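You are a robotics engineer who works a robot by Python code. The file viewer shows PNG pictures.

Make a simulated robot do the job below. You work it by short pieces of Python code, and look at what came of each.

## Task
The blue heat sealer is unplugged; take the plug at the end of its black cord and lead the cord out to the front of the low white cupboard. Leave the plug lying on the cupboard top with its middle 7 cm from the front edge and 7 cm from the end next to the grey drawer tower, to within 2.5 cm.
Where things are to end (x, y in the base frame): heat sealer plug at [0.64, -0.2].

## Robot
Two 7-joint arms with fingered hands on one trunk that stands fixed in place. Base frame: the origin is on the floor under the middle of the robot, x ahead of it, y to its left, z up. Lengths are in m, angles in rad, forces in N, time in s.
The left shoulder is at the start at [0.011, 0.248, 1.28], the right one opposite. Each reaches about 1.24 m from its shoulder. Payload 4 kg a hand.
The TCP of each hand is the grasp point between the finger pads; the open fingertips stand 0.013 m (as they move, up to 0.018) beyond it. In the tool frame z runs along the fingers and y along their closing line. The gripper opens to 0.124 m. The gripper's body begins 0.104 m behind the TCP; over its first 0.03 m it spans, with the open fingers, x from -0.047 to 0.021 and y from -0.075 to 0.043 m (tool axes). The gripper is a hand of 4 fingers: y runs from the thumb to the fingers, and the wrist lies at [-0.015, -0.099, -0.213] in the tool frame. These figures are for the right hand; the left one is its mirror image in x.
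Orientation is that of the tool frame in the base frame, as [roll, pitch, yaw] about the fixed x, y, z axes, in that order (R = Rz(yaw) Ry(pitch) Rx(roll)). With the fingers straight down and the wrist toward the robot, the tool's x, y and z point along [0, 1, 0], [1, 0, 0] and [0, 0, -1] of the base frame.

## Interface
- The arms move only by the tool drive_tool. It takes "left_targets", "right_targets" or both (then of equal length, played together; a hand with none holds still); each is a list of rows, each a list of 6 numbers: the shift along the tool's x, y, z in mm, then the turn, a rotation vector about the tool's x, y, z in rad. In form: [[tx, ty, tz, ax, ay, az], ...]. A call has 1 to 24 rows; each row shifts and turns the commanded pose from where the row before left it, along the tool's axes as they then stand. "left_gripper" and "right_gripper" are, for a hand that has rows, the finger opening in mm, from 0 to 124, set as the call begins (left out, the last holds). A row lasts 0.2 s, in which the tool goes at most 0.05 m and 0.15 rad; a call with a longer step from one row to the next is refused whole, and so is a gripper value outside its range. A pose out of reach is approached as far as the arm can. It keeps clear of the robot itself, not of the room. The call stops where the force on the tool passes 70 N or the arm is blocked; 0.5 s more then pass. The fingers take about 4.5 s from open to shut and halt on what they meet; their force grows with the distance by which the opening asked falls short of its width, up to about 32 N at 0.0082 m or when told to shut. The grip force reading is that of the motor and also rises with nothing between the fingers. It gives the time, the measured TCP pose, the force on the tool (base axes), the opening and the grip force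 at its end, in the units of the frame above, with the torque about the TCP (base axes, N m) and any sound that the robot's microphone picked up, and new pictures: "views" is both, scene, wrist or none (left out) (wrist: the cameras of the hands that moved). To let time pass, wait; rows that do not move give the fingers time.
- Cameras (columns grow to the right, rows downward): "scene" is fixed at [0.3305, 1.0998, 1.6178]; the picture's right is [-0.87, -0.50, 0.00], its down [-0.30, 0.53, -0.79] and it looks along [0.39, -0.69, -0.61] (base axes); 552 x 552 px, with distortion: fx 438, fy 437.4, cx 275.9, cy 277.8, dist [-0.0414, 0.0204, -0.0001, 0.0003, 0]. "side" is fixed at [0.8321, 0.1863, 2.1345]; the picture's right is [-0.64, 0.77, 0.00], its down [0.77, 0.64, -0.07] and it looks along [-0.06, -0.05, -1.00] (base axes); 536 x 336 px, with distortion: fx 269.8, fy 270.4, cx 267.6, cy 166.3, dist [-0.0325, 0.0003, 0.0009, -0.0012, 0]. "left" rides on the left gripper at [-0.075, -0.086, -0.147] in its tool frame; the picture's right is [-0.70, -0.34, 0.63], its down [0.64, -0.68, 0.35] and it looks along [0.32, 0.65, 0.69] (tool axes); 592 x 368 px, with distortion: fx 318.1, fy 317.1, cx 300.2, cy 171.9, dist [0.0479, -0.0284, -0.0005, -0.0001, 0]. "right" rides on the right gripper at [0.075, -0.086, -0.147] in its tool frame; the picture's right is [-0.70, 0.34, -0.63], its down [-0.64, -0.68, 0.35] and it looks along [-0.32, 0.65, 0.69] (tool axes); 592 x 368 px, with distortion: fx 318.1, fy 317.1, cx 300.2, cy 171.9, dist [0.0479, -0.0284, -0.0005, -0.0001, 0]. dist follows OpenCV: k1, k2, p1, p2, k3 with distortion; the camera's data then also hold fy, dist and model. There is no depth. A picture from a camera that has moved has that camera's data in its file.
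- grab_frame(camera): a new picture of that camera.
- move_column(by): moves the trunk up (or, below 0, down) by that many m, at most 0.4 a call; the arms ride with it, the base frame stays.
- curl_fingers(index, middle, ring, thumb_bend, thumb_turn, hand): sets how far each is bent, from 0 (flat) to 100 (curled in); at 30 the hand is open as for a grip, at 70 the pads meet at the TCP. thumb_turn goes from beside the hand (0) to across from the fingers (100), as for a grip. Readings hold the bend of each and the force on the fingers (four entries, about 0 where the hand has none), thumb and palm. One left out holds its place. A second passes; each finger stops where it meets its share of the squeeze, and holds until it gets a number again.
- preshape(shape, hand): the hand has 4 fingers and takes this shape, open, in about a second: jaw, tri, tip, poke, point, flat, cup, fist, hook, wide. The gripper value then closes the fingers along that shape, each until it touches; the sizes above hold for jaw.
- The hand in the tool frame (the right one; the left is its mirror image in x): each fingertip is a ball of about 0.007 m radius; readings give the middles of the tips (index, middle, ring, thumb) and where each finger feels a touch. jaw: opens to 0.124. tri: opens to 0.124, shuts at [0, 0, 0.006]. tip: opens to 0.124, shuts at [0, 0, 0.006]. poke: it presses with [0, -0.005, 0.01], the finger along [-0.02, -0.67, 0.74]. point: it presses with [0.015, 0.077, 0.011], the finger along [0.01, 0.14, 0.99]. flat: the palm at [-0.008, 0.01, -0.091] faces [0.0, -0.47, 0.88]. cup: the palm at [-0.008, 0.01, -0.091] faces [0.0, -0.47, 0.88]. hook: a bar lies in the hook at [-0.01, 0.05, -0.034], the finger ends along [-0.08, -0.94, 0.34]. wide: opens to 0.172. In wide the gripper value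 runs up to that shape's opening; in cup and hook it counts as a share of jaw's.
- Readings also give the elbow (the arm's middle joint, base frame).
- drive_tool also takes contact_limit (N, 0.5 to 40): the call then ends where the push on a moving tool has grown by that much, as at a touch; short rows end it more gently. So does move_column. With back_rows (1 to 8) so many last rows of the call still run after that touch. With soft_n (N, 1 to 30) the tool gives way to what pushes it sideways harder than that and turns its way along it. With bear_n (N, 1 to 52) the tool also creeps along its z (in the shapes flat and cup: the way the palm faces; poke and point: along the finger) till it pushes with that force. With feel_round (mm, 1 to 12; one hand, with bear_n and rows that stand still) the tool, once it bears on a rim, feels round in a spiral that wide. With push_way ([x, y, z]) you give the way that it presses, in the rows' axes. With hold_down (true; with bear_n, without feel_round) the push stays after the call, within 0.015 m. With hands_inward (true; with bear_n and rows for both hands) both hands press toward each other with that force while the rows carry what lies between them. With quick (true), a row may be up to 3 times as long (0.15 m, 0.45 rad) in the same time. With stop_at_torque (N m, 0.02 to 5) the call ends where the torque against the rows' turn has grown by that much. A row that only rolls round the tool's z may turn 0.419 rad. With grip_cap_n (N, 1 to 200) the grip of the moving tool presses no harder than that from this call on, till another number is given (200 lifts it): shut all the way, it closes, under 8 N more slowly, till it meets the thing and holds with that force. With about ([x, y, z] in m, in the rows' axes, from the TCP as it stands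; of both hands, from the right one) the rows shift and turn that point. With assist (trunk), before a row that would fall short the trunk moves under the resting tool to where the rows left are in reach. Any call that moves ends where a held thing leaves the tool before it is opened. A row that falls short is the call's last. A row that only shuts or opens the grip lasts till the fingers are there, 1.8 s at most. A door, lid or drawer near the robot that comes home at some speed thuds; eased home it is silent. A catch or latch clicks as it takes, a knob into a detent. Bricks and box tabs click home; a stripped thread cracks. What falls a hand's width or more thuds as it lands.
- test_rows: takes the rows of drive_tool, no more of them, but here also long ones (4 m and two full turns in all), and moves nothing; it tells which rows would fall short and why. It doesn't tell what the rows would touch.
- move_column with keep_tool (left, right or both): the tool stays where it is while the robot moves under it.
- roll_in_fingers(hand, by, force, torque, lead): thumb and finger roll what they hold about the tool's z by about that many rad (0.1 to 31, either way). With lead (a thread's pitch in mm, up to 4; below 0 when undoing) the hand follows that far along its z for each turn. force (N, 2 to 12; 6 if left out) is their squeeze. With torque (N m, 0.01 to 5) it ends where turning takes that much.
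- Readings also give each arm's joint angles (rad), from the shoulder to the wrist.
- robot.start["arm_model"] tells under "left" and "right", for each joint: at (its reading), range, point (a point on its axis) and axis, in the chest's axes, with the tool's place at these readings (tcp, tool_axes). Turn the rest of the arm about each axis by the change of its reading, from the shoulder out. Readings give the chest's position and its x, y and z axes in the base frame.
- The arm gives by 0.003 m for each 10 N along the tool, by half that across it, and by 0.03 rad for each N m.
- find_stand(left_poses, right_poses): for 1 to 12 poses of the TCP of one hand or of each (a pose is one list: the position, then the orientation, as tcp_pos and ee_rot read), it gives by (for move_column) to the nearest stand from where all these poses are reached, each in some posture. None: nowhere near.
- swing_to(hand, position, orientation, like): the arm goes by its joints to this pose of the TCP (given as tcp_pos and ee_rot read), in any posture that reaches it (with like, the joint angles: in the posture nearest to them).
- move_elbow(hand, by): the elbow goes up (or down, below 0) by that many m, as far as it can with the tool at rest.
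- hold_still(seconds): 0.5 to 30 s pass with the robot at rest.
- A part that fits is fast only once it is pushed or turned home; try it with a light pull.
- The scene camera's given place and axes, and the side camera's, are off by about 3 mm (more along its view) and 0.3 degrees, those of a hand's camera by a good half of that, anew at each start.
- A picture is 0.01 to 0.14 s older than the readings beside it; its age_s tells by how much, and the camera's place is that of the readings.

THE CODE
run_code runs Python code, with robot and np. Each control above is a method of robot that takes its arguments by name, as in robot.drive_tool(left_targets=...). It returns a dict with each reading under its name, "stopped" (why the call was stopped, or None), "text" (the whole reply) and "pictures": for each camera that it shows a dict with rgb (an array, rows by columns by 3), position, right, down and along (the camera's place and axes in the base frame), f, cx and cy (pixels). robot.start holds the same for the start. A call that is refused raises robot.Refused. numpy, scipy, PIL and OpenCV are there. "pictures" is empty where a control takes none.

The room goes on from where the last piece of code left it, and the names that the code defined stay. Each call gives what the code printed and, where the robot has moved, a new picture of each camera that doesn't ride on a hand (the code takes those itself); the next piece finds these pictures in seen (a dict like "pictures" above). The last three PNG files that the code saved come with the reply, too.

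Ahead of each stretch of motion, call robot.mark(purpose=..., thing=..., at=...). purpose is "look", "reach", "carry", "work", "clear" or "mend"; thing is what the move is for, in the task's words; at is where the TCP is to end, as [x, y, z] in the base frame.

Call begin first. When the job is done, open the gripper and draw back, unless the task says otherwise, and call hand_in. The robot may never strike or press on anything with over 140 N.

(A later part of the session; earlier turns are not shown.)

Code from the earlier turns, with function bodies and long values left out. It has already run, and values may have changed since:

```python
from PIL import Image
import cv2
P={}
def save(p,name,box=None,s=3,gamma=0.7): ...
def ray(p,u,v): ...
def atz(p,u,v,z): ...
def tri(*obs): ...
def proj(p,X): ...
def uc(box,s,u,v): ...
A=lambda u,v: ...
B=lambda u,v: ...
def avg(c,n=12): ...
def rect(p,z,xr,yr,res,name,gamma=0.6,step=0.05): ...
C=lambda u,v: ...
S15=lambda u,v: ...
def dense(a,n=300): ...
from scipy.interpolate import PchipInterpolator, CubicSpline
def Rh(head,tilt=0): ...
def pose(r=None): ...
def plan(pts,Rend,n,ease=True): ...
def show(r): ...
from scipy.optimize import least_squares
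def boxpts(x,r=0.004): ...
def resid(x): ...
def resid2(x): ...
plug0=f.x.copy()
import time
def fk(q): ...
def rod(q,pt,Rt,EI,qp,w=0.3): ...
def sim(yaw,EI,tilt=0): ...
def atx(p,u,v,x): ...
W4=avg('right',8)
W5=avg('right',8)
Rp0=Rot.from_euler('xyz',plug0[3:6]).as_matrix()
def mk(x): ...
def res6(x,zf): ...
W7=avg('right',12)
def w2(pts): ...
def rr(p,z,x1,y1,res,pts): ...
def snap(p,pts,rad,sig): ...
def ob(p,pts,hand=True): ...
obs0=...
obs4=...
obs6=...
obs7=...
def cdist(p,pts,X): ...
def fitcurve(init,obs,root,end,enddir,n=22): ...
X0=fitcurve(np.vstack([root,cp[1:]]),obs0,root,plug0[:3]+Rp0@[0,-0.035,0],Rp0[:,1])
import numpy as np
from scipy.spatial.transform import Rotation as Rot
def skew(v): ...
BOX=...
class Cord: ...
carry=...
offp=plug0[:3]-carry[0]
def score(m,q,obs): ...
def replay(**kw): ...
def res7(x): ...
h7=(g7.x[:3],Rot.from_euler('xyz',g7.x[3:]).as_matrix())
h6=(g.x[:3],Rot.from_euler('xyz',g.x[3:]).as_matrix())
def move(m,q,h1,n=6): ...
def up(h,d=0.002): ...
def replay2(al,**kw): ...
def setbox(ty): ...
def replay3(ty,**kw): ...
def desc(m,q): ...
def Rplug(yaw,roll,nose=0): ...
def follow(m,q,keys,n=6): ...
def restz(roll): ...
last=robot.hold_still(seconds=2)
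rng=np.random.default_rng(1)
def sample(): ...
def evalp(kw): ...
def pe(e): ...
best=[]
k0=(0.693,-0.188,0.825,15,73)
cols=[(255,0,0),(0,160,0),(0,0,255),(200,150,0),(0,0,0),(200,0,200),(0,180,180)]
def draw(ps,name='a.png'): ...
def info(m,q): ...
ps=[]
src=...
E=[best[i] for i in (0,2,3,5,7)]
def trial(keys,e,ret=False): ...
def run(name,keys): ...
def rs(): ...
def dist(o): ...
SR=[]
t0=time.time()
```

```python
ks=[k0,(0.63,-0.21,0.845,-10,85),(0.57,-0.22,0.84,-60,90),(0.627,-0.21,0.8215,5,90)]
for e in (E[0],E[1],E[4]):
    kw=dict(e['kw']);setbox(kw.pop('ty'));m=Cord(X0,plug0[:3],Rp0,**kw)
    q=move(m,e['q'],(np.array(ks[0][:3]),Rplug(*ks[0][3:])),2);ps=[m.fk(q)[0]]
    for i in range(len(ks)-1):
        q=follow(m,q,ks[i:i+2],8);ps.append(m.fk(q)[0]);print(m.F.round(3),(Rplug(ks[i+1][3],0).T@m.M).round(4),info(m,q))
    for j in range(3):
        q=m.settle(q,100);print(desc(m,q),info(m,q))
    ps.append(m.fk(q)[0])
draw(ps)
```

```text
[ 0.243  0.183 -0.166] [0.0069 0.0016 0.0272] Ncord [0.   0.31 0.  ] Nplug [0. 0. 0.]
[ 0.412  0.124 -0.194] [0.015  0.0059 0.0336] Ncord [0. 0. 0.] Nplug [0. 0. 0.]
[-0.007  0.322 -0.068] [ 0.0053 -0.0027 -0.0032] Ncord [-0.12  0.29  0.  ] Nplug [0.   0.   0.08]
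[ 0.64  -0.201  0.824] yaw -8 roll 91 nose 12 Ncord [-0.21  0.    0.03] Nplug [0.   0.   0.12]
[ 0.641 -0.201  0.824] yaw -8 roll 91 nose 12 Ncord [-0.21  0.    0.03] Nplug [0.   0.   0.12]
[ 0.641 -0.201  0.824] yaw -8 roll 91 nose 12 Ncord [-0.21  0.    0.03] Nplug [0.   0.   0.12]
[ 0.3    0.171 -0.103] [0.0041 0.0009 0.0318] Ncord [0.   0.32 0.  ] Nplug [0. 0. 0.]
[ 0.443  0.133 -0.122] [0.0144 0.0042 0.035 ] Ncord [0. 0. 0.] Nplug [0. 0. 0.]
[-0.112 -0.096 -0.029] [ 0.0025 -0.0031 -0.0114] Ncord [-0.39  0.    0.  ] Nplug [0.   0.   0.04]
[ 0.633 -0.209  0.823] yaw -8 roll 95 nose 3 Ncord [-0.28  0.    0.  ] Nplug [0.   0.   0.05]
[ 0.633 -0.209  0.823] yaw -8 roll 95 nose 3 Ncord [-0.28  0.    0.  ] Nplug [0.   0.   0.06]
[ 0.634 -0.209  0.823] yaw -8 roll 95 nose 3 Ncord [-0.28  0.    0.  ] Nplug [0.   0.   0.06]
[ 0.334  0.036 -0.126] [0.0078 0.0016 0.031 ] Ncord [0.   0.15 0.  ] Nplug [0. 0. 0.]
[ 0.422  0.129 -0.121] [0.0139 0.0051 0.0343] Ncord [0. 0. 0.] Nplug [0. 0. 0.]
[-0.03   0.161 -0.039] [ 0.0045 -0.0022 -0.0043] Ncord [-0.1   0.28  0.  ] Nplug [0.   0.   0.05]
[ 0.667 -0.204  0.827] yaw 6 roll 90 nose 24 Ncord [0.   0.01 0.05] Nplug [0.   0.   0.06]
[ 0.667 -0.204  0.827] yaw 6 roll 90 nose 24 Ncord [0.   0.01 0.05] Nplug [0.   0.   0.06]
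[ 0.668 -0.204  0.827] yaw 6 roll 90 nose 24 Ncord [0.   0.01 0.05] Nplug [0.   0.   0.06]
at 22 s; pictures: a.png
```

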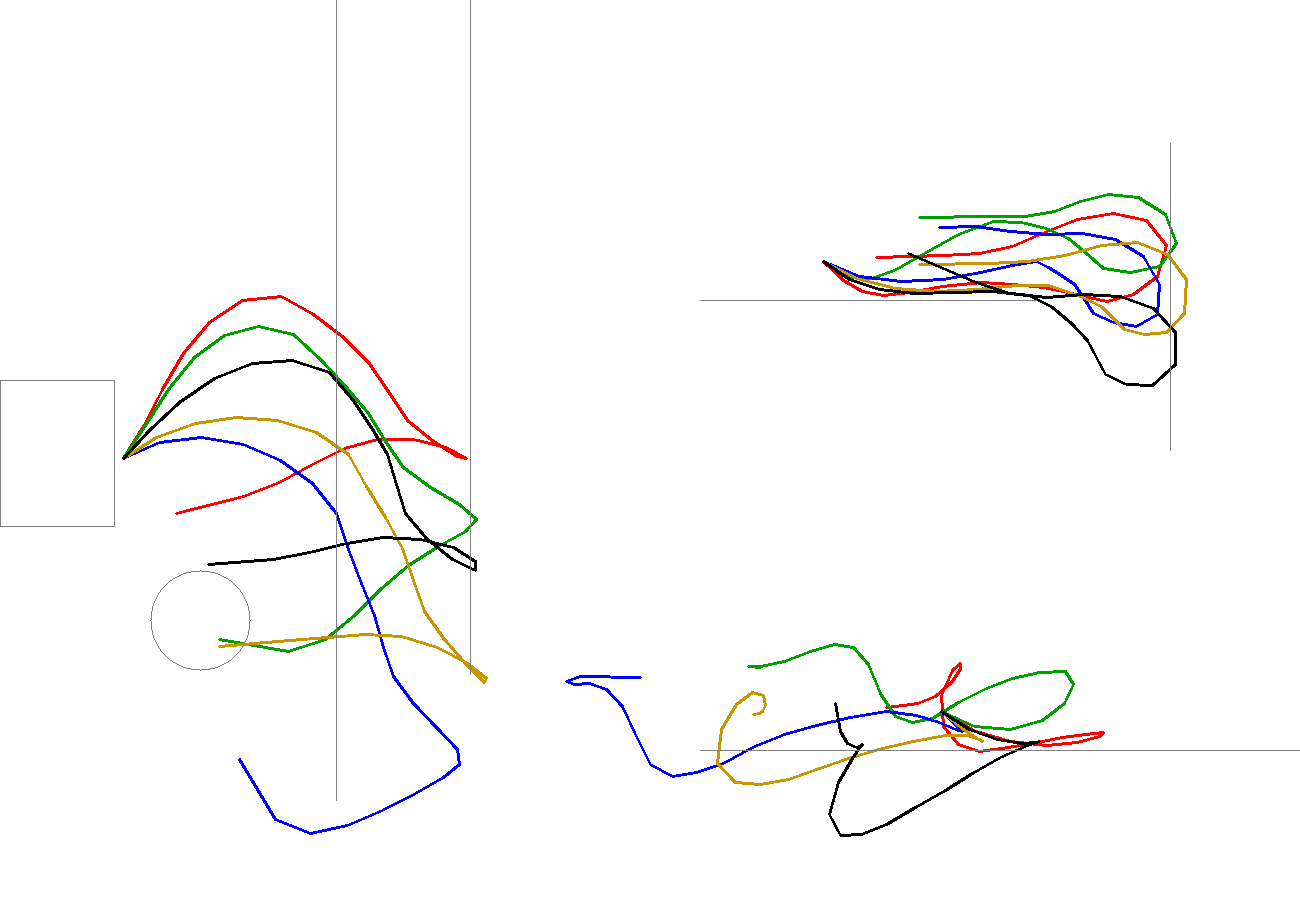

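```python
EDG=[(0,np.array([-0.268,0.8035]),0.55,1.0),(2,np.array([0.613,-0.329]),0,0.882),(1,np.array([0.55,0.8035]),-0.268,0.8),(2,np.array([0.687,-0.157]),0.7,0.858),(0,np.array([-0.329,0.882]),0.613,1.0)]
def setbox(ty):
    BOX[:]=[(np.array([0.55,-0.268,0]),np.array([1.0,0.83,0.8035])),(np.array([0.613,-0.7,0]),np.array([1.0,ty,0.882])),(np.array([0.687,-0.157,0.7]),np.array([0.76,0.14,0.858]))]
    EDG[1][1][1]=ty;EDG[4][1][0]=ty
src2=src.replace("class Cord","class Cord2").replace("""        return p,R,p[s.body]+np.einsum('nij,nj->ni',R[1:][s.body],s.off)""","""        x=p[s.body]+np.einsum('nij,nj->ni',R[1:][s.body],s.off);A=p[:-2];d=p[1:-1]-A;bt=np.full(len(A),.5);bd=np.full(len(A),0.012)
        for ax,c,lo,hi in EDG:
            k=[i for i in range(3) if i!=ax];t=np.clip(((c-A[:,k])*d[:,k]).sum(1)/((d[:,k]**2).sum(1)+1e-12),0,1);y=A+t[:,None]*d;dd=np.linalg.norm(y[:,k]-c,axis=1)
            m=(dd<bd)&(y[:,ax]>lo)&(y[:,ax]<hi);bt[m]=t[m];bd[m]=dd[m]
        s.t=bt;x[s.n-1:s.ic]=A+bt[:,None]*d
        return p,R,x""").replace("dx=x-xp;","dx=x-xp;dn_=np.vstack([np.zeros(3),dx[:s.n-1]]);dx[s.n-1:s.ic]=dn_[:-1]+s.t[:,None]*np.diff(dn_,axis=0);").replace("[w*L/2]*s.ic","[w*L]*(n-1),[0]*(n-1)").replace("[0.0025]*s.ic","[0.0035]*s.ic")
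src2=src2.replace("a=1.;d=d.reshape(-1,3)","a=min(1.,0.003/(np.abs(s.Jf@d).max()+1e-12));d=d.reshape(-1,3)").replace("Jf=J.reshape(-1,3*s.n);","s.Jf=Jf=J.reshape(-1,3*s.n);")
exec(src2)
sN=np.linspace(0,1,len(X0))
def mkcord(gj,w,muc,W,mu,ty,kr=1,ke=1,zm=(0,0,0,0)):
    setbox(ty);X=X0.copy();X[:,2]+=sum(z*np.sin((k+1)*np.pi*sN) for k,z in enumerate(zm))
    m=Cord2(X,plug0[:3],Rp0,gj=gj,w=w,muc=muc,W=W,mu=mu);m.K[0]*=kr;m.K[-1]*=ke;return m
def rv(m,q,obs):
    p=m.fk(q)[0][:-1];return np.concatenate([np.abs(cdist(c,u,p))*np.dot(p[10]-c['position'],c['along'])/c['f']*1000 for c,u in obs])
def replay4(m,to7=True):
    q=np.zeros((m.n,3));q=move(m,q,(plug0[:3]+[0,0,.001],Rp0),2);r=[rv(m,q,obs0)]
    for i,c in enumerate(carry):
        if i%2: continue
        Rz=Rot.from_euler('z',0.89*i/24).as_matrix();h=(c+Rz@offp+[0,0,0.001],Rz@Rp0);q=m.step(q,h)
    q=m.step(q,h);r.append(rv(m,q,obs4))
    q=move(m,q,(h[0]+[-0.005,0.002,-0.031],h[1]),2)
    q=move(m,q,up(h6,0.0),4);r.append(rv(m,q,obs6))
    if to7: q=move(m,q,up(h7,0.),4);r.append(rv(m,q,obs7))
    return q,r
def shapecost(v):
    m=mkcord(np.exp(v[0]),np.exp(v[1]),np.exp(v[2]),0,0,-0.334+0.01*v[3],np.exp(2*v[4]),np.exp(2*v[5]),0.02*v[6:10])
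    q,r=replay4(m);s=np.array([np.sqrt(np.mean(x**2)) for x in r]);return np.linalg.norm(s),s,m
mean=np.array([0,np.log(.25),np.log(.3),0,.3,.3,0.2,0,0,0]);sd=np.array([.25,.3,.8,.4,.4,.4,.25,.2,.15,.1]);t0=time.time();pool=[]
while time.time()-t0<230:
    for k in range(24):
        v=mean+sd*rng.normal(size=10);c,s,m=shapecost(v);pool.append((c,v,s,m.F,m.M))
    pool.sort(key=lambda r:r[0]);el=np.array([r[1] for r in pool[:8]]);mean=el.mean(0);sd=0.6*sd+0.4*el.std(0)
print(len(pool))
for c,v,s,F,M in pool[:6]: print(round(c,2),s.round(1),np.exp(v[:3]).round(2),round(-0.334+0.01*v[3],4),np.exp(2*v[4:6]).round(1),(20*v[6:]).round(1),F.round(3),M.round(4))
```

```text
480
5.73 [2.6 2.8 3.3 2.7] [1.25 0.26 0.33] -0.3387 [9.2 2.5] [-3.7 -0.7  0.3  0.4] [ 0.111 -0.109  0.031] [ 0.0031 -0.      0.0021]
5.75 [2.6 2.8 3.3 2.7] [1.21 0.24 0.43] -0.3404 [8.7 2.5] [-3.5 -0.1  0.4  0.5] [ 0.11  -0.108  0.033] [ 0.0027 -0.0001  0.002 ]
5.75 [2.6 2.8 3.3 2.7] [1.21 0.25 0.31] -0.34 [8.7 2.6] [-3.6 -0.3  0.5  0.4] [ 0.111 -0.107  0.032] [ 0.0029 -0.0001  0.0021]
5.75 [2.6 2.8 3.3 2.7] [1.24 0.26 0.27] -0.3401 [8.7 3. ] [-4.2 -0.3  0.5  0.2] [ 0.112 -0.109  0.031] [ 0.0031 -0.      0.002 ]
5.75 [2.7 2.8 3.3 2.6] [1.24 0.24 0.42] -0.3399 [8. 3.] [-3.6 -0.3  0.2  0.1] [ 0.111 -0.11   0.033] [ 0.0029 -0.0001  0.0019]
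5.76 [2.6 2.8 3.3 2.7] [1.23 0.25 0.28] -0.3393 [7.6 2.5] [-3.4 -0.4  0.5  0.4] [ 0.111 -0.108  0.033] [ 0.0028 -0.0001  0.0022]
at 22 s; pictures: none, as the robot has not moved
```

```python
def setbox(ty,py=-0.329):
    BOX[:]=[(np.array([0.55,-0.268,0]),np.array([1.0,0.83,0.8035])),(np.array([0.613,-0.7,0]),np.array([1.0,ty,0.882])),(np.array([0.687,-0.157,0.7]),np.array([0.76,0.14,0.858])),(np.array([0.613,-0.7,0]),np.array([0.645,py,0.882]))]
    EDG[:]=[(0,np.array([-0.268,0.8035]),0.55,1.0),(2,np.array([0.613,py]),0,0.882),(2,np.array([0.645,py]),0,0.882),(1,np.array([0.55,0.8035]),-0.268,0.8),(2,np.array([0.687,-0.157]),0.7,0.858),(0,np.array([ty,0.882]),0.613,1.0)]
def sample():
    mu=rng.uniform(0.25,1.0);fr=rng.uniform(0.04,0.13)
    return dict(ty=rng.uniform(-0.339,-0.333),gj=rng.uniform(1.0,1.35),w=rng.uniform(0.21,0.3),muc=rng.choice([mu,mu,rng.uniform(0.2,1)]),W=fr/mu,mu=mu,kr=8,ke=2.5,zm=(-0.003,0,0,0))
def evalp(kw):
    m=mkcord(**kw);q,r=replay4(m,False);s6=score(m,q,obs6);q=m.settle(q,70);c,R=m.plug(q)
    ep=np.linalg.norm(c-h7[0])*1000;er=np.degrees(Rot.from_matrix(R@h7[1].T).magnitude());s7=score(m,q,obs7)
    return dict(kw=kw,q=q,cost=np.linalg.norm([ep/8,er/8,s6/4,s7/3]),d=desc(m,q)+info(m,q),s=(round(s6,1),round(s7,1)))
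def pe(e): print(round(e['cost'],2),{k:round(float(v),3) for k,v in list(e['kw'].items())[:6]},e['d'],*e['s'])
ens=[];t0=time.time()
while time.time()-t0<240: ens.append(evalp(sample()))
ens.sort(key=lambda e:e['cost']);print(len(ens))
for e in ens[:14]: pe(e)
```

```text
253
1.49 {'ty': -0.335, 'gj': 1.285, 'w': 0.246, 'muc': 0.549, 'W': 0.155, 'mu': 0.549} [ 0.691 -0.192  0.823] yaw 18 roll 72 nose 1Ncord [0.   0.1  0.03] Nplug [0.   0.   0.14] 4.1 2.5
1.63 {'ty': -0.336, 'gj': 1.3, 'w': 0.247, 'muc': 0.911, 'W': 0.104, 'mu': 0.911} [ 0.696 -0.191  0.824] yaw 13 roll 71 nose 1Ncord [0.   0.08 0.02] Nplug [0.   0.   0.08] 4.0 3.3
1.68 {'ty': -0.333, 'gj': 1.29, 'w': 0.285, 'muc': 0.633, 'W': 0.135, 'mu': 0.633} [ 0.697 -0.188  0.824] yaw 14 roll 72 nose 1Ncord [0.   0.1  0.04] Nplug [0.   0.   0.12] 4.3 3.4
1.72 {'ty': -0.334, 'gj': 1.299, 'w': 0.274, 'muc': 0.673, 'W': 0.107, 'mu': 0.903} [ 0.689 -0.19   0.824] yaw 17 roll 71 nose 1Ncord [0.   0.1  0.03] Nplug [0.   0.   0.08] 4.1 3.6
1.78 {'ty': -0.335, 'gj': 1.141, 'w': 0.24, 'muc': 0.947, 'W': 0.102, 'mu': 0.906} [ 0.689 -0.191  0.823] yaw 16 roll 72 nose 0Ncord [0.   0.08 0.03] Nplug [0.   0.   0.08] 4.5 3.6
1.78 {'ty': -0.339, 'gj': 1.108, 'w': 0.245, 'muc': 0.778, 'W': 0.108, 'mu': 0.778} [ 0.699 -0.193  0.824] yaw 13 roll 69 nose 4Ncord [0.   0.08 0.06] Nplug [0.   0.   0.09] 3.4 3.3
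1.83 {'ty': -0.339, 'gj': 1.237, 'w': 0.269, 'muc': 0.928, 'W': 0.102, 'mu': 0.928} [ 0.69  -0.195  0.825] yaw 16 roll 69 nose 4Ncord [0.   0.09 0.05] Nplug [0.   0.   0.08] 3.2 3.9
1.83 {'ty': -0.339, 'gj': 1.279, 'w': 0.255, 'muc': 0.809, 'W': 0.111, 'mu': 0.809} [ 0.699 -0.193  0.825] yaw 13 roll 69 nose 4Ncord [0.   0.08 0.05] Nplug [0.   0.   0.09] 3.2 3.5
1.88 {'ty': -0.334, 'gj': 1.283, 'w': 0.238, 'muc': 0.667, 'W': 0.129, 'mu': 0.667} [ 0.699 -0.189  0.823] yaw 13 roll 72 nose 0Ncord [0.   0.09 0.03] Nplug [0.   0.   0.11] 4.3 3.7
1.92 {'ty': -0.337, 'gj': 1.204, 'w': 0.292, 'muc': 0.871, 'W': 0.105, 'mu': 0.871} [ 0.687 -0.193  0.824] yaw 17 roll 71 nose 2Ncord [0.   0.09 0.04] Nplug [0.   0.   0.08] 3.8 4.1
2.05 {'ty': -0.337, 'gj': 1.143, 'w': 0.219, 'muc': 0.808, 'W': 0.105, 'mu': 0.905} [ 0.686 -0.193  0.823] yaw 19 roll 72 nose 0Ncord [0.   0.08 0.02] Nplug [0.   0.   0.08] 4.7 3.6
2.1 {'ty': -0.333, 'gj': 1.143, 'w': 0.255, 'muc': 0.663, 'W': 0.123, 'mu': 0.663} [ 0.7   -0.187  0.823] yaw 13 roll 72 nose 1Ncord [0.   0.09 0.04] Nplug [0.  0.  0.1] 5.0 4.2
2.21 {'ty': -0.338, 'gj': 1.086, 'w': 0.245, 'muc': 0.816, 'W': 0.102, 'mu': 0.816} [ 0.703 -0.191  0.824] yaw 11 roll 70 nose 4Ncord [0.   0.08 0.06] Nplug [0.   0.   0.08] 3.5 4.1
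2.33 {'ty': -0.335, 'gj': 1.214, 'w': 0.262, 'muc': 0.648, 'W': 0.143, 'mu': 0.553} [ 0.704 -0.188  0.824] yaw 12 roll 72 nose 1Ncord [0.   0.09 0.04] Nplug [0.   0.   0.12] 4.1 4.5
at 22 s; pictures: none, as the robot has not moved
```

```python
E=[ens[i] for i in (0,1,2,5,6)]
def trial(keys,e,ret=False,n=7):
    m=mkcord(**e['kw'])
    q=move(m,e['q'],(np.array(keys[0][:3]),Rplug(*keys[0][3:])),1)
    q=follow(m,q,keys,n);qh=q;q=m.settle(q,60);c,R=m.plug(q)
    if ret: return m,qh,q
    return c,np.degrees(np.arctan2(R[2,0],R[2,2])),np.degrees(np.arctan2(-R[0,1],R[1,1]))
t0=time.time()
run('plain90   ',[(0.66,-0.2,0.84,25,90),(0.635,-0.21,0.8215,40,90)])
run('over90    ',[(0.64,-0.2,0.835,25,90),(0.57,-0.21,0.835,55,90),(0.635,-0.205,0.8215,30,90)])
run('over90b   ',[(0.63,-0.19,0.835,20,90),(0.52,-0.23,0.835,35,90),(0.635,-0.21,0.8215,5,90)])
run('hook      ',[(0.63,-0.195,0.84,0,85),(0.57,-0.21,0.84,-50,90),(0.60,-0.225,0.83,-20,90),(0.632,-0.212,0.8215,0,90)])
run('hook73    ',[(0.63,-0.195,0.84,0,73),(0.57,-0.21,0.84,-50,73),(0.60,-0.225,0.83,-20,73),(0.632,-0.212,0.824,0,73)])
run('plain180  ',[(0.66,-0.2,0.85,35,180),(0.635,-0.205,0.8145,45,180)])
run('180 ov y25',[(0.66,-0.2,0.85,35,180),(0.59,-0.18,0.83,25,180),(0.635,-0.20,0.8145,25,180)])
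run('dip 90    ',[(0.66,-0.2,0.85,35,150),(0.60,-0.2,0.83,25,150),(0.635,-0.21,0.8215,25,90)])
run('270       ',[(0.66,-0.2,0.85,25,270),(0.635,-0.205,0.8215,25,270)])
print(time.time()-t0)
```

```text
plain90      36    5 r  89 y  25 |   58    9 r  69 y  12 |   56   11 r  71 y  15 |   44    5 r  85 y  20 |   52    6 r  68 y  13
over90       35    6 r  89 y  23 |   61   10 r  67 y   6 |   55   12 r  72 y  10 |   42    5 r  89 y  20 |   58    7 r  66 y   8
over90b      35    6 r  89 y  23 |   71    8 r  64 y  -2 |   34    9 r  90 y  16 |   38    5 r  90 y  18 |   32    4 r  90 y  16
hook         25    3 r  90 y  16 |   31    3 r  90 y  10 |   -8  -24 r 166 y  53 |    5  -19 r 144 y  42 |   26    1 r  90 y  12
hook73       19    0 r  91 y  18 |   32    3 r  90 y   9 |   23    3 r  91 y  12 |   30    1 r  90 y  12 |   24    0 r  90 y  12
plain180     10  -22 r 162 y  51 |   19  -18 r 138 y  43 |    9  -18 r 157 y  48 |   19  -21 r 142 y  44 |   22  -20 r 135 y  42
180 ov y25    6  -21 r 160 y  49 |   16  -13 r 130 y  36 |    6  -14 r 152 y  43 |   15  -16 r 136 y  39 |   19  -14 r 125 y  34
dip 90       24    2 r  90 y  21 |   43    6 r  89 y  11 |   31    4 r  90 y  16 |   36    4 r  90 y  16 |   34    3 r  90 y  16
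270          31  -11 r 133 y  37 |   -3  -29 r 155 y  53 |   38   -4 r 120 y  28 |   -5  -34 r 162 y  57 |   -1  -33 r 156 y  55
59.97468280792236
at 22 s; pictures: none, as the robot has not moved
```

```python
t0=time.time()
unl=[(0.68,-0.21,0.87,-30,80),(0.66,-0.22,0.88,-270,90)]
run('450       ',unl+[(0.64,-0.19,0.8215,-315,90)])
run('540       ',unl+[(0.64,-0.2,0.85,-315,150),(0.635,-0.2,0.8145,-315,180)])
run('540 x.60  ',unl+[(0.62,-0.2,0.85,-315,150),(0.60,-0.2,0.8145,-305,180)])
run('hook deep ',[(0.63,-0.195,0.84,0,73),(0.57,-0.21,0.84,-50,73),(0.60,-0.25,0.84,-10,60),(0.635,-0.24,0.84,0,60),(0.635,-0.218,0.824,0,73)])
run('hook dp2 ',[(0.63,-0.195,0.84,0,73),(0.57,-0.21,0.84,-50,73),(0.59,-0.24,0.84,0,30),(0.625,-0.215,0.824,5,73)])
print(time.time()-t0)
ks=[k0,(0.63,-0.195,0.84,0,73),(0.57,-0.21,0.84,-50,73),(0.60,-0.25,0.84,-10,60),(0.635,-0.24,0.84,0,60),(0.635,-0.218,0.824,0,73)]
def view(ks,e):
    m=mkcord(**e['kw'])
    q=move(m,e['q'],(np.array(ks[0][:3]),Rplug(*ks[0][3:])),2);ps=[m.fk(q)[0]]
    for i in range(len(ks)-1):
        q=follow(m,q,ks[i:i+2],8);ps.append(m.fk(q)[0]);print(m.F.round(3),(Rplug(ks[i+1][3],0).T@m.M).round(4),info(m,q))
    for j in range(2):
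        q=m.settle(q,100);print(desc(m,q),info(m,q))
    ps.append(m.fk(q)[0]);return ps
draw(view(ks,E[3]))
```

```text
450          16  -19 r-179 y  53 |    8  -21 r-179 y  56 |    2  -18 r-179 y  55 |   15  -19 r-179 y  54 |   -9  -12 r-180 y  57
540           4  -10 r-179 y  47 |   -4   -1 r-180 y  48 |   -2   -3 r-179 y  48 |   -4   -2 r-180 y  48 |   -5   -1 r-179 y  49
540 x.60    -19  -19 r-180 y  54 |  -38   -2 r 180 y  58 |  -25  -13 r-180 y  55 |  -29   -9 r-180 y  55 |  -38   -2 r 180 y  58
hook deep   -15  -41 r 180 y  65 |   30    2 r  90 y   9 |   -4  -20 r 162 y  50 |    5  -17 r 143 y  41 |   26   -0 r  90 y  10
hook dp2    -7  -32 r 173 y  58 |   29    2 r  90 y   9 |   -9  -25 r 167 y  54 |    5  -17 r 142 y  41 |   14   -8 r 111 y  24
54.546358585357666
[ 0.223  0.018 -0.132] [ 0.008  -0.0002  0.0194] Ncord [0.   0.03 0.  ] Nplug [0. 0. 0.]
[ 0.541  0.155 -0.142] [0.0146 0.0049 0.0471] Ncord [0. 0. 0.] Nplug [0. 0. 0.]
[0.021 0.726 0.273] [-0.0036 -0.0066  0.0014] Ncord [-0.59  0.12  0.07] Nplug [0. 0. 0.]
[-0.594  0.159  0.019] [ 0.0053 -0.0129 -0.0585] Ncord [-0.2   0.27  0.1 ] Nplug [0. 0. 0.]
[-0.041  0.359 -0.037] [ 0.0067 -0.0082 -0.0161] Ncord [-0.22  0.26  0.1 ] Nplug [0. 0. 0.]
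[ 0.642 -0.22   0.827] yaw 44 roll 147 nose 24 Ncord [ 0.   -0.02  0.08] Nplug [0.   0.   0.06]
[ 0.642 -0.22   0.827] yaw 44 roll 148 nose 24 Ncord [ 0.   -0.01  0.08] Nplug [0.   0.   0.06]
at 22 s; pictures: a.png
```

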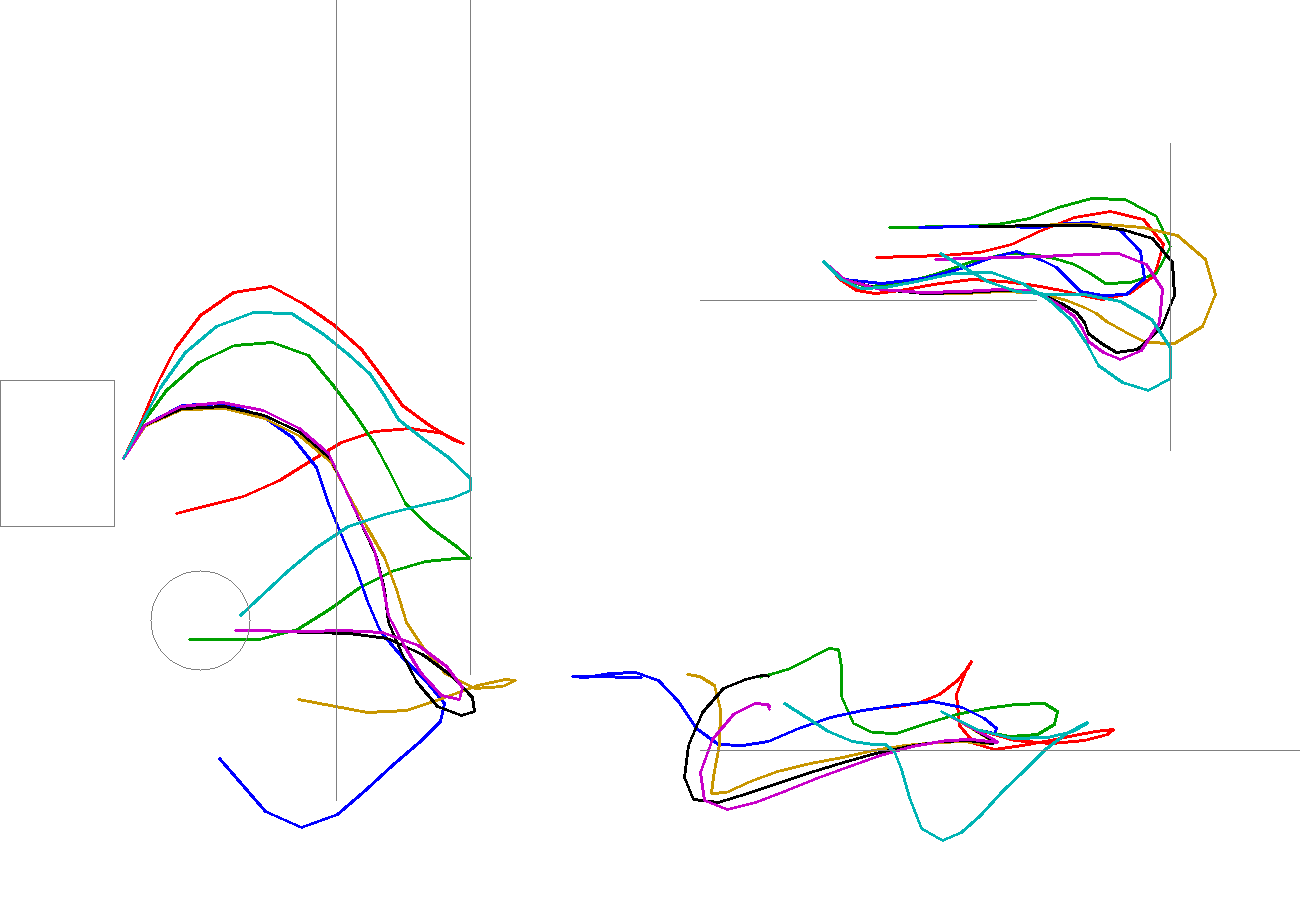

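```python
ks=[k0,(0.675,-0.205,0.87,0,85),(0.655,-0.22,0.895,-60,105),(0.645,-0.235,0.90,-120,111),(0.64,-0.245,0.90,-180,111),(0.635,-0.235,0.90,-240,111),(0.635,-0.21,0.87,-290,115),(0.64,-0.19,0.8255,-305,123)]
for e in (E[0],E[3]):
    ps=view(ks,e)
def draw(ps,name='a.png'):
    im=np.full((1000,1500,3),255,np.uint8)
    for p,col in zip(ps,cols+[(128,128,128),(255,128,128)]):
        cv2.polylines(im,[np.c_[(-0.05-p[:,1])*2000,(0.95-p[:,0])*2000].astype(np.int32)],False,col,2)
        cv2.polylines(im,[np.c_[700+(-0.05-p[:,1])*2000,350-(p[:,2]-0.8035)*2000].astype(np.int32)],False,col,2)
        cv2.polylines(im,[np.c_[700+(p[:,0]-0.5)*2000,850-(p[:,2]-0.8035)*2000].astype(np.int32)],False,col,2)
    G=(128,128,128);cv2.line(im,(436,0),(436,800),G);cv2.line(im,(570,0),(570,674),G);cv2.rectangle(im,(0,380),(214,526),G);cv2.circle(im,(300,620),50,G)
    cv2.line(im,(700,350),(1136,350),G);cv2.line(im,(1270,193),(1270,450),G);cv2.line(im,(700,850),(1500,850),G)
    Image.fromarray(im).save(name)
draw(ps)
```

```text
[ 0.229  0.13  -0.263] [0.0187 0.0023 0.0238] Ncord [0.   0.23 0.  ] Nplug [0. 0. 0.]
[ 0.455  0.21  -0.236] [0.0213 0.0079 0.0316] Ncord [0.  0.1 0. ] Nplug [0. 0. 0.]
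[ 0.408 -0.222 -0.215] [ 0.0331  0.002  -0.0061] Ncord [0. 0. 0.] Nplug [0. 0. 0.]
[ 0.179 -0.214 -0.155] [ 0.0047  0.0013 -0.0192] Ncord [0. 0. 0.] Nplug [0. 0. 0.]
[ 0.043 -0.148 -0.163] [-0.0003  0.0003 -0.0083] Ncord [0. 0. 0.] Nplug [0. 0. 0.]
[-0.007 -0.126 -0.173] [-0.0034 -0.0034 -0.0042] Ncord [0.   0.   0.15] Nplug [0. 0. 0.]
[-0.06  -0.158 -0.163] [-0.0074 -0.0067 -0.0102] Ncord [0.   0.   0.21] Nplug [0. 0. 0.]
[ 0.647 -0.217  0.814] yaw 50 roll -179 nose -0 Ncord [0.   0.02 0.17] Nplug [0.   0.   0.23]
[ 0.648 -0.217  0.814] yaw 50 roll -179 nose -0 Ncord [0.   0.03 0.17] Nplug [0.   0.   0.23]
[ 0.231  0.078 -0.23 ] [0.0187 0.0027 0.0231] Ncord [0.   0.17 0.  ] Nplug [0. 0. 0.]
[ 0.605  0.024 -0.311] [0.0227 0.0138 0.0528] Ncord [0.25 0.18 0.  ] Nplug [0. 0. 0.]
[ 0.403 -0.229 -0.173] [ 0.0329  0.001  -0.0065] Ncord [0. 0. 0.] Nplug [0. 0. 0.]
[ 0.171 -0.199 -0.105] [ 0.0039  0.001  -0.0187] Ncord [0. 0. 0.] Nplug [0. 0. 0.]
[ 0.046 -0.14  -0.109] [-0.0013  0.0004 -0.0083] Ncord [0. 0. 0.] Nplug [0. 0. 0.]
[ 0.005 -0.127 -0.128] [-0.0031 -0.0032 -0.0052] Ncord [0.   0.   0.14] Nplug [0. 0. 0.]
[-0.043 -0.159 -0.125] [-0.0057 -0.0062 -0.0107] Ncord [0.  0.  0.2] Nplug [0. 0. 0.]
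[ 0.66  -0.221  0.814] yaw 49 roll -179 nose -1 Ncord [0.   0.01 0.15] Nplug [0.   0.   0.15]
[ 0.66  -0.221  0.814] yaw 49 roll -179 nose -1 Ncord [0.   0.03 0.16] Nplug [0.   0.   0.16]
at 22 s; pictures: a.png
```

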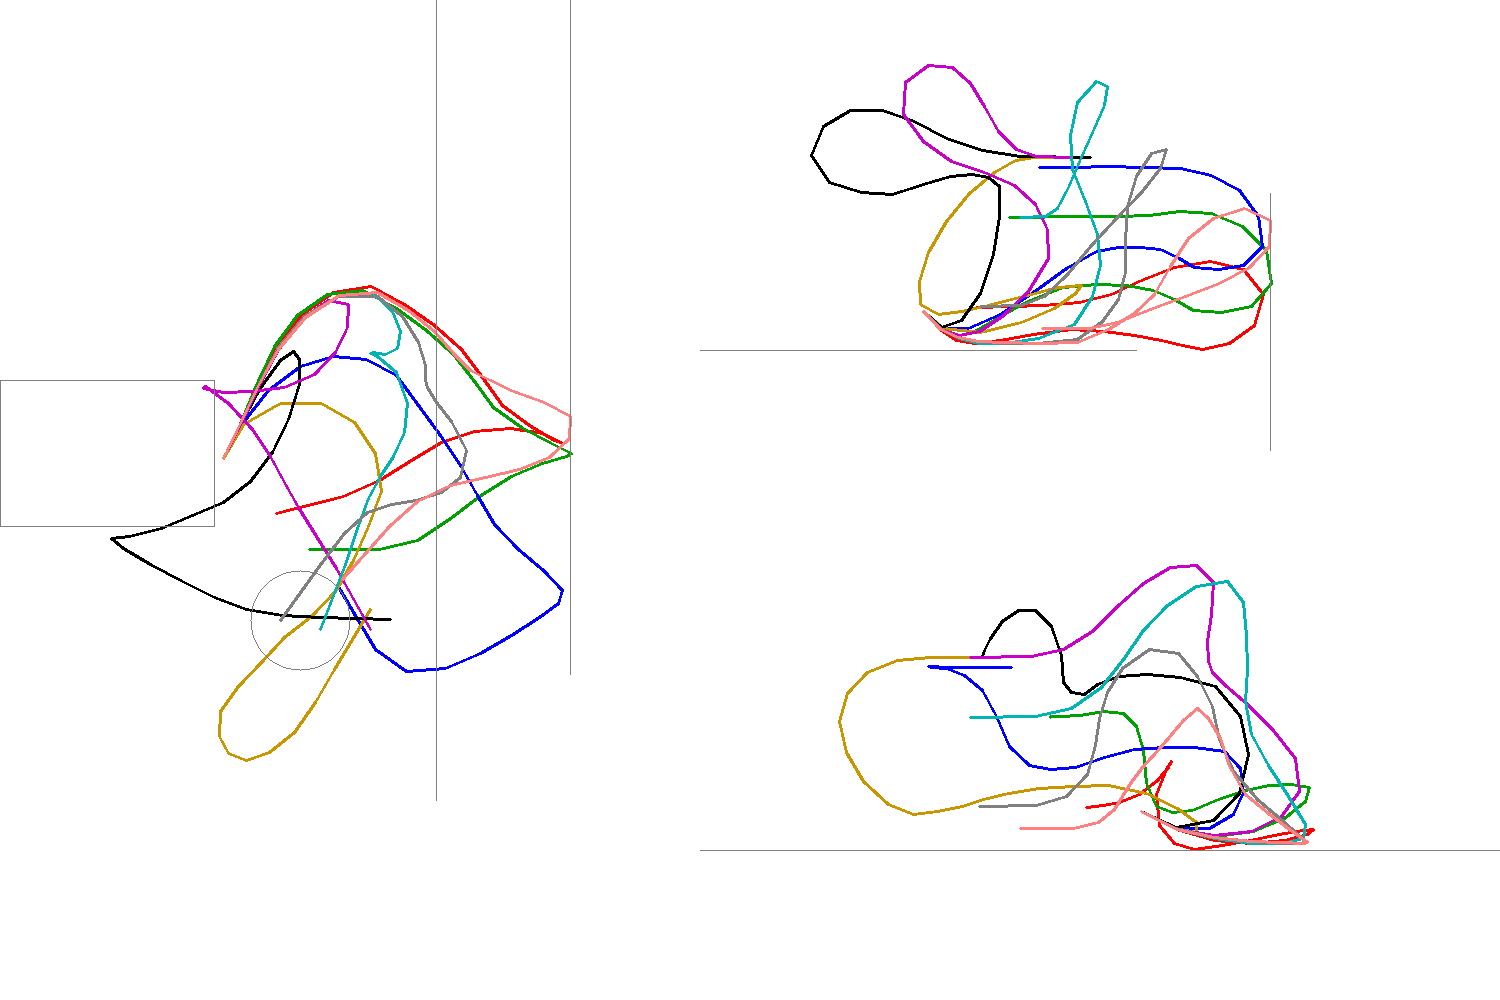

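```python
AM=robot.start['arm_model']['right'];q_at=np.array(AM['at']);JP=np.array(AM['point']);JA=np.array(AM['axis']);JR=np.array(AM['range'])
def afk(q):
    R=np.eye(3);t=np.zeros(3);pts=[]
    for i in range(7):
        pts.append(R@JP[i]+t);Ri=Rot.from_rotvec(JA[i]/np.linalg.norm(JA[i])*(q[i]-q_at[i])).as_matrix();t=t+R@(JP[i]-Ri@JP[i]);R=R@Ri
    Cx=np.array(last['chest axes']).T;c=np.array(last['chest position'])
    return c+Cx@(R@AM['tcp']+t),Cx@R@np.array(AM['tool_axes']).T,c+np.array(pts)@Cx.T
qa=np.array(last['right_joint angles']);print(afk(qa)[0],afk(qa)[2][3])
def aik(p,R,q0,mg=0.06):
    def r(q):
        a_,b_,_=afk(q);return np.r_[(a_-p)*100,Rot.from_matrix(b_@R.T).as_rotvec()*20,(q-q0)*0.3]
    o=least_squares(r,np.clip(q0,JR[:,0]+mg+1e-4,JR[:,1]-mg-1e-4),bounds=(JR[:,0]+mg,JR[:,1]-mg));return o.x,np.linalg.norm(o.fun[:6])
def hpath(keys,n,ease=0.4,tk=None):
    K=np.array(keys,float);d=np.diff(K,axis=0)
    s=np.r_[0,np.cumsum(np.sqrt((d[:,:3]**2).sum(1)/0.015**2+(d[:,3:]**2).sum(1)/8**2))];s/=s[-1]
    t=np.linspace(0,1,n+1);t=(1-ease)*t+ease*(3*t**2-2*t**3)
    return PchipInterpolator(s,K)(t)
def torows(V):
    return [[float(x) for x in np.r_[Rh(*a_[3:]).T@(b_[:3]-a_[:3])*1000,Rot.from_matrix(Rh(*a_[3:]).T@Rh(*b_[3:])).as_rotvec()]] for a_,b_ in zip(V[:-1],V[1:])]
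kin=[(0.5757,-0.2445,1.0006,39.7,0),(0.63,-0.235,0.97,110,12),(0.695,-0.212,0.90,192,3),(0.699,-0.2,0.838,195,0)]
kspin=[kin[-1],(0.685,-0.205,0.885,180,15),(0.655,-0.215,0.92,120,30),(0.64,-0.25,0.93,60,35),(0.625,-0.28,0.935,0,35),(0.615,-0.265,0.93,-60,38),(0.63,-0.22,0.885,-110,42),(0.64,-0.205,0.838,-125,50)]
V=np.vstack([hpath(kin,8,0),hpath(kspin,16,0)[1:]]);q=qa.copy()
for v in V:
    q,e=aik(v[:3],Rh(*v[3:]),q);pts=afk(q)[2];print(v.round(3),q.round(2),round(e,2),'elb',pts[3].round(2),'wr',pts[5].round(2))
print(robot.test_rows(right_targets=torows(V))['text'])
```

```text
[ 0.57100672 -0.24228205  1.00694911] [ 0.2178499  -0.64022958  1.00692141]
[ 0.576 -0.244  1.001 39.7    0.   ] [ 0.55  0.89 -0.47  2.23  1.06 -1.42  0.19] 0.0 elb [ 0.22 -0.64  1.01] wr [ 0.51 -0.32  1.21]
[ 0.594 -0.242  0.993 63.597  6.171] [ 0.66  0.83 -0.54  2.08  1.29 -1.52 -0.24] 0.0 elb [ 0.26 -0.62  1.01] wr [ 0.57 -0.32  1.22]
[ 0.612 -0.239  0.982 87.082 10.424] [ 0.75  0.77 -0.62  1.96  1.42 -1.66 -0.63] 0.0 elb [ 0.3  -0.59  1.01] wr [ 0.62 -0.3   1.21]
[  0.63   -0.235   0.97  110.108  12.   ] [ 0.81  0.72 -0.69  1.86  1.49 -1.78 -1.01] 0.0 elb [ 0.32 -0.57  1.02] wr [ 0.66 -0.28  1.2 ]
[  0.65   -0.23    0.956 136.206  10.848] [ 0.87  0.66 -0.76  1.75  1.55 -1.92 -1.44] 0.0 elb [ 0.35 -0.55  1.03] wr [ 0.7  -0.26  1.18]
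[  0.672  -0.224   0.94  163.721   8.138] [ 1.08  0.69 -1.08  1.63  1.68 -1.95 -1.91] 0.01 elb [ 0.39 -0.55  1.09] wr [ 0.74 -0.23  1.16]
[  0.689  -0.217   0.919 184.959   4.953] [ 1.27  0.66 -1.39  1.54  1.74 -1.95 -2.29] 0.0 elb [ 0.43 -0.54  1.16] wr [ 0.77 -0.2   1.14]
[  0.696  -0.21    0.89  193.041   2.313] [ 1.31  0.61 -1.5   1.47  1.73 -1.95 -2.45] 0.0 elb [ 0.44 -0.51  1.17] wr [ 0.78 -0.17  1.11]
[  0.699  -0.2     0.838 195.      0.   ] [ 1.27  0.55 -1.54  1.38  1.7  -1.93 -2.52] 0.0 elb [ 0.45 -0.49  1.14] wr [ 0.79 -0.16  1.05]
[  0.689  -0.204   0.875 185.391  11.386] [ 1.27  0.67 -1.48  1.58  1.66 -1.78 -2.3 ] 0.0 elb [ 0.42 -0.54  1.16] wr [ 0.74 -0.18  1.1 ]
[  0.679  -0.207   0.895 170.464  19.086] [ 1.26  0.74 -1.43  1.71  1.61 -1.66 -2.  ] 0.0 elb [ 0.4  -0.57  1.16] wr [ 0.7  -0.2   1.13]
[  0.667  -0.21    0.909 148.731  25.064] [ 1.25  0.77 -1.41  1.8   1.54 -1.56 -1.59] 0.0 elb [ 0.39 -0.58  1.16] wr [ 0.67 -0.2   1.14]
[  0.657  -0.214   0.919 125.043  29.322] [ 1.24  0.78 -1.39  1.85  1.45 -1.52 -1.14] 0.0 elb [ 0.39 -0.59  1.16] wr [ 0.66 -0.19  1.15]
[  0.65   -0.222   0.924 102.886  32.091] [ 1.24  0.78 -1.38  1.85  1.39 -1.53 -0.75] 0.0 elb [ 0.39 -0.59  1.16] wr [ 0.66 -0.19  1.16]
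[ 0.645 -0.237  0.928 80.444 34.232] [ 1.24  0.79 -1.36  1.83  1.35 -1.55 -0.39] 0.0 elb [ 0.38 -0.59  1.16] wr [ 0.67 -0.2   1.16]
[ 0.639 -0.251  0.93  57.852 35.   ] [ 1.22  0.81 -1.34  1.82  1.33 -1.57 -0.04] 0.0 elb [ 0.37 -0.6   1.16] wr [ 0.67 -0.22  1.16]
[ 0.633 -0.266  0.933 35.211 35.   ] [ 1.21  0.85 -1.31  1.81  1.32 -1.57  0.31] 0.0 elb [ 0.36 -0.62  1.16] wr [ 0.68 -0.25  1.16]
[ 0.628 -0.278  0.935 12.395 35.   ] [ 1.18  0.9  -1.28  1.82  1.31 -1.58  0.67] 0.0 elb [ 0.34 -0.63  1.16] wr [ 0.67 -0.28  1.17]
[  0.623  -0.279   0.935 -10.868  35.166] [ 1.16  0.93 -1.25  1.85  1.3  -1.6   1.06] 0.0 elb [ 0.32 -0.65  1.15] wr [ 0.66 -0.3   1.17]
[  0.618  -0.274   0.933 -34.955  36.339] [ 1.13  0.96 -1.22  1.88  1.31 -1.62  1.47] 0.0 elb [ 0.31 -0.66  1.15] wr [ 0.65 -0.31  1.16]
[  0.615  -0.266   0.93  -57.909  37.867] [ 1.09  0.99 -1.2   1.92  1.33 -1.62  1.88] 0.0 elb [ 0.29 -0.66  1.15] wr [ 0.63 -0.32  1.16]
[  0.618  -0.252   0.921 -79.419  39.101] [ 1.05  0.99 -1.17  1.96  1.32 -1.6   2.29] 0.0 elb [ 0.29 -0.66  1.13] wr [ 0.61 -0.31  1.15]
[  0.625  -0.231   0.901 -99.336  40.543] [ 0.99  0.97 -1.16  1.98  1.27 -1.57  2.67] 0.0 elb [ 0.29 -0.66  1.12] wr [ 0.6  -0.29  1.13]
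[   0.632   -0.216    0.876 -114.439   43.282] [ 0.88  0.93 -1.08  1.99  1.19 -1.54  2.94] 0.01 elb [ 0.28 -0.65  1.08] wr [ 0.59 -0.28  1.1 ]
[   0.64    -0.205    0.838 -125.      50.   ] [ 0.45  0.72 -0.59  1.99  0.92 -1.66  2.94] 0.01 elb [ 0.21 -0.57  0.93] wr [ 0.57 -0.28  1.05]
every row is in reach
right fingertips at the last pose, as now bent (base frame): [[0.623, -0.244, 0.781], [0.609, -0.234, 0.781], [0.592, -0.228, 0.783], [0.665, -0.169, 0.889]]
at 22 s; pictures: scene, side
```

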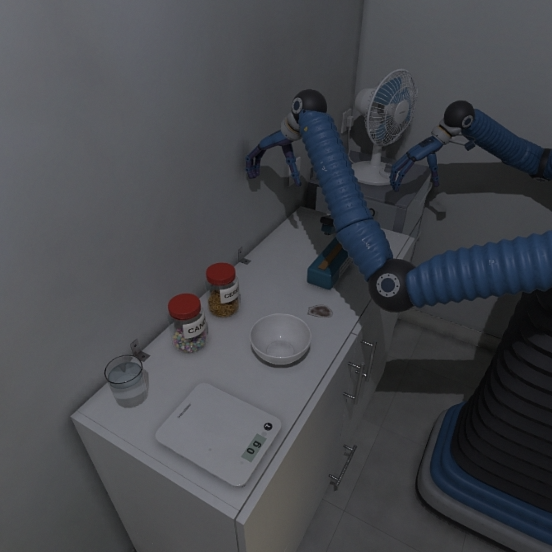

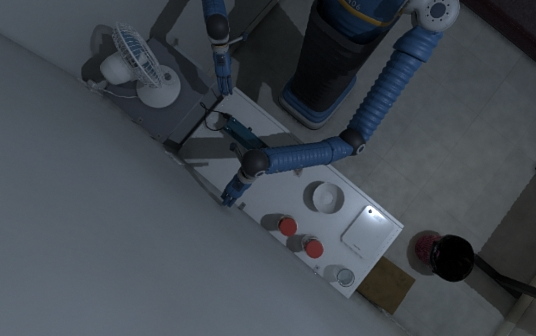

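```python
print('side wall',atx(P['scene'],359,50,1.003),atz(P['side'],222,66,0),atz(P['side'],276,5,0))
hb=tri((W4,324,94),(W5,366.5,71),(W7,274,120));print('bracket',hb)
print('bracket end',atx(W7,285.5,151.5,hb[0][0]),'lever end',atz(W7,299,150,hb[0][2]))
print('lever top edge',[atx(W7,u/2,v/2,0.712) for u,v in[(563,255),(556,130),(548,5)]])
print('fan hub',tri((P['scene'],*uc((270,50),5,658,312)),C(895,205)))
kin=[(0.5757,-0.2445,1.0006,39.66,0),(0.63,-0.235,0.97,110,12),(0.688,-0.213,0.915,184,4),(0.698,-0.204,0.882,194,0)]
V=hpath(kin,24,0.3);rows=torows(V)
print(max(np.linalg.norm(r[:3]) for r in rows),max(np.linalg.norm(r[3:]) for r in rows))
print(robot.test_rows(right_targets=rows)['text'])
```

```text
side wall [ 1.003  -0.7525  1.2882] [ 0.31958028 -0.7288799   0.        ] [-0.37613469 -0.73006055  0.        ]
bracket (array([ 0.707 , -0.1125,  0.8941]), [0.0007, 0.0004, 0.0003])
bracket end [ 0.707  -0.1527  0.8958] lever end [ 0.7306368  -0.15177137  0.8941    ]
lever top edge [array([ 0.712 , -0.1233,  0.8971]), array([ 0.712 , -0.0587,  0.9242]), array([0.712 , 0.0029, 0.9492])]
fan hub (array([ 0.728 , -0.4921,  1.1496]), [0.0008, 0.0008])
11.076644625180721 0.14862965539806833
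every row is in reach
right fingertips at the last pose, as now bent (base frame): [[0.632, -0.229, 0.876], [0.628, -0.213, 0.876], [0.623, -0.196, 0.881], [0.764, -0.188, 0.88]]
at 22 s; pictures: scene, side
```

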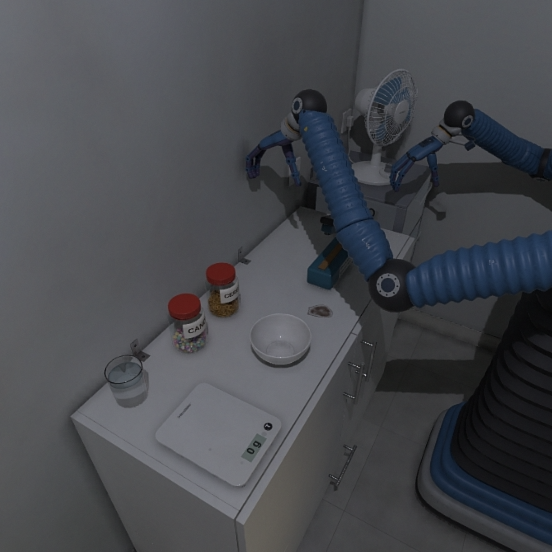

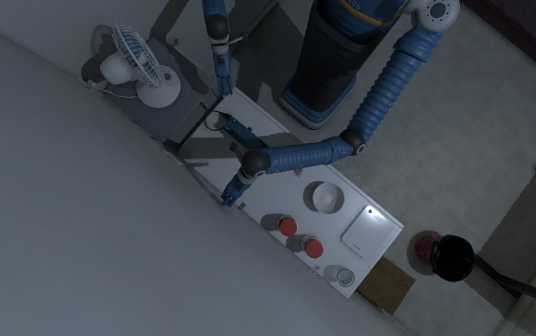

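```python
pts=afk(qa)[2];sh=pts[1];l1=np.linalg.norm(pts[3]-sh);l2=np.linalg.norm(pts[5]-pts[3]);print(sh,l1,l2)
def worst(v):
    wr=v[:3]+Rh(*v[3:])@[-0.015,-0.099,-0.213];d=wr-sh;n=np.linalg.norm(d);u=d/n;a_=(l1**2-l2**2+n*n)/(2*n);r=np.sqrt(l1**2-a_**2)
    return (sh+a_*u)[1]-r*np.sqrt(1-u[1]**2)
kin=[(0.5757,-0.2445,1.0006,39.66,0),(0.615,-0.205,0.995,62,5),(0.655,-0.195,0.975,115,10),(0.69,-0.206,0.915,182,4),(0.698,-0.204,0.882,193,0)]
V=hpath(kin,24,0.2);rows=torows(V)
print(max(np.linalg.norm(r[:3]) for r in rows),max(np.linalg.norm(r[3:]) for r in rows));print(np.round([worst(v) for v in V],3))
kspin=[(0.699,-0.2,0.838,195,0),(0.688,-0.203,0.89,182,12),(0.66,-0.205,0.93,120,28),(0.645,-0.235,0.945,60,30),(0.635,-0.26,0.95,0,25),(0.635,-0.255,0.945,-60,24),(0.645,-0.21,0.89,-108,36),(0.645,-0.195,0.838,-125,50)]
Vs=hpath(kspin,48,0.2);print(np.round([worst(v) for v in Vs],3))
sb0=setbox
def setbox(ty,py=-0.329):
    sb0(ty,py)
    for y0,z in((-0.152,0.897),(-0.11,0.912),(-0.08,0.925),(-0.05,0.94),(-0.01,0.96)): BOX.append((np.array([0.707,y0,0.7]),np.array([0.745,0.14,z])))
Rg=Rh(*kspin[0][3:]);relp=Rg.T@(h7[0]-np.array(kspin[0][:3]));relR=Rg.T@Rplug(15,80)
for e in (E[0],E[3]):
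    m=mkcord(**e['kw']);q=move(m,e['q'],up(h7),2);ps=[]
    for i,v in enumerate(hpath(kspin,96,0.2)):
        Rv=Rh(*v[3:]);q=m.step(q,(v[:3]+Rv@relp,Rv@relR))
        if i%12==0: ps.append(m.fk(q)[0]);print(v.round(3),m.F.round(2),info(m,q))
    print(desc(m,q));q=m.settle(q,100);print(desc(m,q))
draw(ps)
```

```text
[ 0.01122777 -0.24740567  1.28034076] 0.521307458915464 0.4813427411471844
12.356123161998875 0.14991884383888845
[-0.716 -0.708 -0.699 -0.69  -0.682 -0.674 -0.666 -0.657 -0.648 -0.637
 -0.627 -0.617 -0.608 -0.6   -0.591 -0.583 -0.574 -0.565 -0.556 -0.547
 -0.538 -0.53  -0.521 -0.511 -0.501]
[-0.489 -0.503 -0.515 -0.527 -0.538 -0.548 -0.556 -0.565 -0.572 -0.578
 -0.582 -0.584 -0.585 -0.586 -0.586 -0.587 -0.59  -0.593 -0.597 -0.601
 -0.605 -0.61  -0.615 -0.623 -0.63  -0.638 -0.644 -0.649 -0.651 -0.652
 -0.652 -0.652 -0.652 -0.651 -0.649 -0.648 -0.646 -0.643 -0.64  -0.638
 -0.637 -0.637 -0.637 -0.639 -0.642 -0.645 -0.649 -0.652 -0.656]
[  0.699  -0.2     0.838 195.      0.   ] [ 0.11 -0.1  -0.15] Ncord [0.   0.01 0.02] Nplug [0. 0. 0.]
[  0.685  -0.203   0.897 176.849  14.514] [ 0.17  0.08 -0.24] Ncord [0.   0.11 0.  ] Nplug [0. 0. 0.]
[  0.665  -0.204   0.925 132.803  26.59 ] [ 0.31  0.1  -0.27] Ncord [0. 0. 0.] Nplug [0. 0. 0.]
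[ 0.65  -0.221  0.941 84.25  29.63 ] [ 0.46 -0.05 -0.27] Ncord [0. 0. 0.] Nplug [0. 0. 0.]
[ 0.639 -0.249  0.948 33.446 28.094] [ 0.31 -0.2  -0.25] Ncord [0. 0. 0.] Nplug [0. 0. 0.]
[  0.635  -0.259   0.949 -18.854  24.53 ] [ 0.14 -0.15 -0.24] Ncord [0. 0. 0.] Nplug [0. 0. 0.]
[  0.636  -0.252   0.942 -68.171  24.418] [ 0.05 -0.11 -0.23] Ncord [0. 0. 0.] Nplug [0. 0. 0.]
[   0.645   -0.213    0.896 -104.616   34.48 ] [-0.   -0.13 -0.18] Ncord [0.   0.   0.12] Nplug [0. 0. 0.]
[   0.645   -0.195    0.838 -125.      50.   ] [-0.07 -0.17 -0.16] Ncord [0.   0.   0.22] Nplug [0. 0. 0.]
[ 0.639 -0.181  0.827] yaw 55 roll 130 nose -0
[ 0.653 -0.214  0.814] yaw 46 roll -179 nose -1
[  0.699  -0.2     0.838 195.      0.   ] [ 0.11 -0.1  -0.1 ] Ncord [0.   0.   0.03] Nplug [0. 0. 0.]
[  0.685  -0.203   0.897 176.849  14.514] [ 0.17  0.03 -0.19] Ncord [0.   0.05 0.  ] Nplug [0. 0. 0.]
[  0.665  -0.204   0.925 132.803  26.59 ] [ 0.3   0.1  -0.23] Ncord [0. 0. 0.] Nplug [0. 0. 0.]
[ 0.65  -0.221  0.941 84.25  29.63 ] [ 0.46 -0.05 -0.22] Ncord [0. 0. 0.] Nplug [0. 0. 0.]
[ 0.639 -0.249  0.948 33.446 28.094] [ 0.3  -0.19 -0.2 ] Ncord [0. 0. 0.] Nplug [0. 0. 0.]
[  0.635  -0.259   0.949 -18.854  24.53 ] [ 0.14 -0.14 -0.19] Ncord [0. 0. 0.] Nplug [0. 0. 0.]
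[  0.636  -0.252   0.942 -68.171  24.418] [ 0.05 -0.1  -0.18] Ncord [0. 0. 0.] Nplug [0. 0. 0.]
[   0.645   -0.213    0.896 -104.616   34.48 ] [ 0.01 -0.13 -0.13] Ncord [0.   0.   0.11] Nplug [0. 0. 0.]
[   0.645   -0.195    0.838 -125.      50.   ] [-0.06 -0.17 -0.12] Ncord [0.  0.  0.2] Nplug [0. 0. 0.]
[ 0.639 -0.181  0.827] yaw 55 roll 130 nose -0
[ 0.663 -0.215  0.815] yaw 45 roll -177 nose -1
at 22 s; pictures: a.png
```

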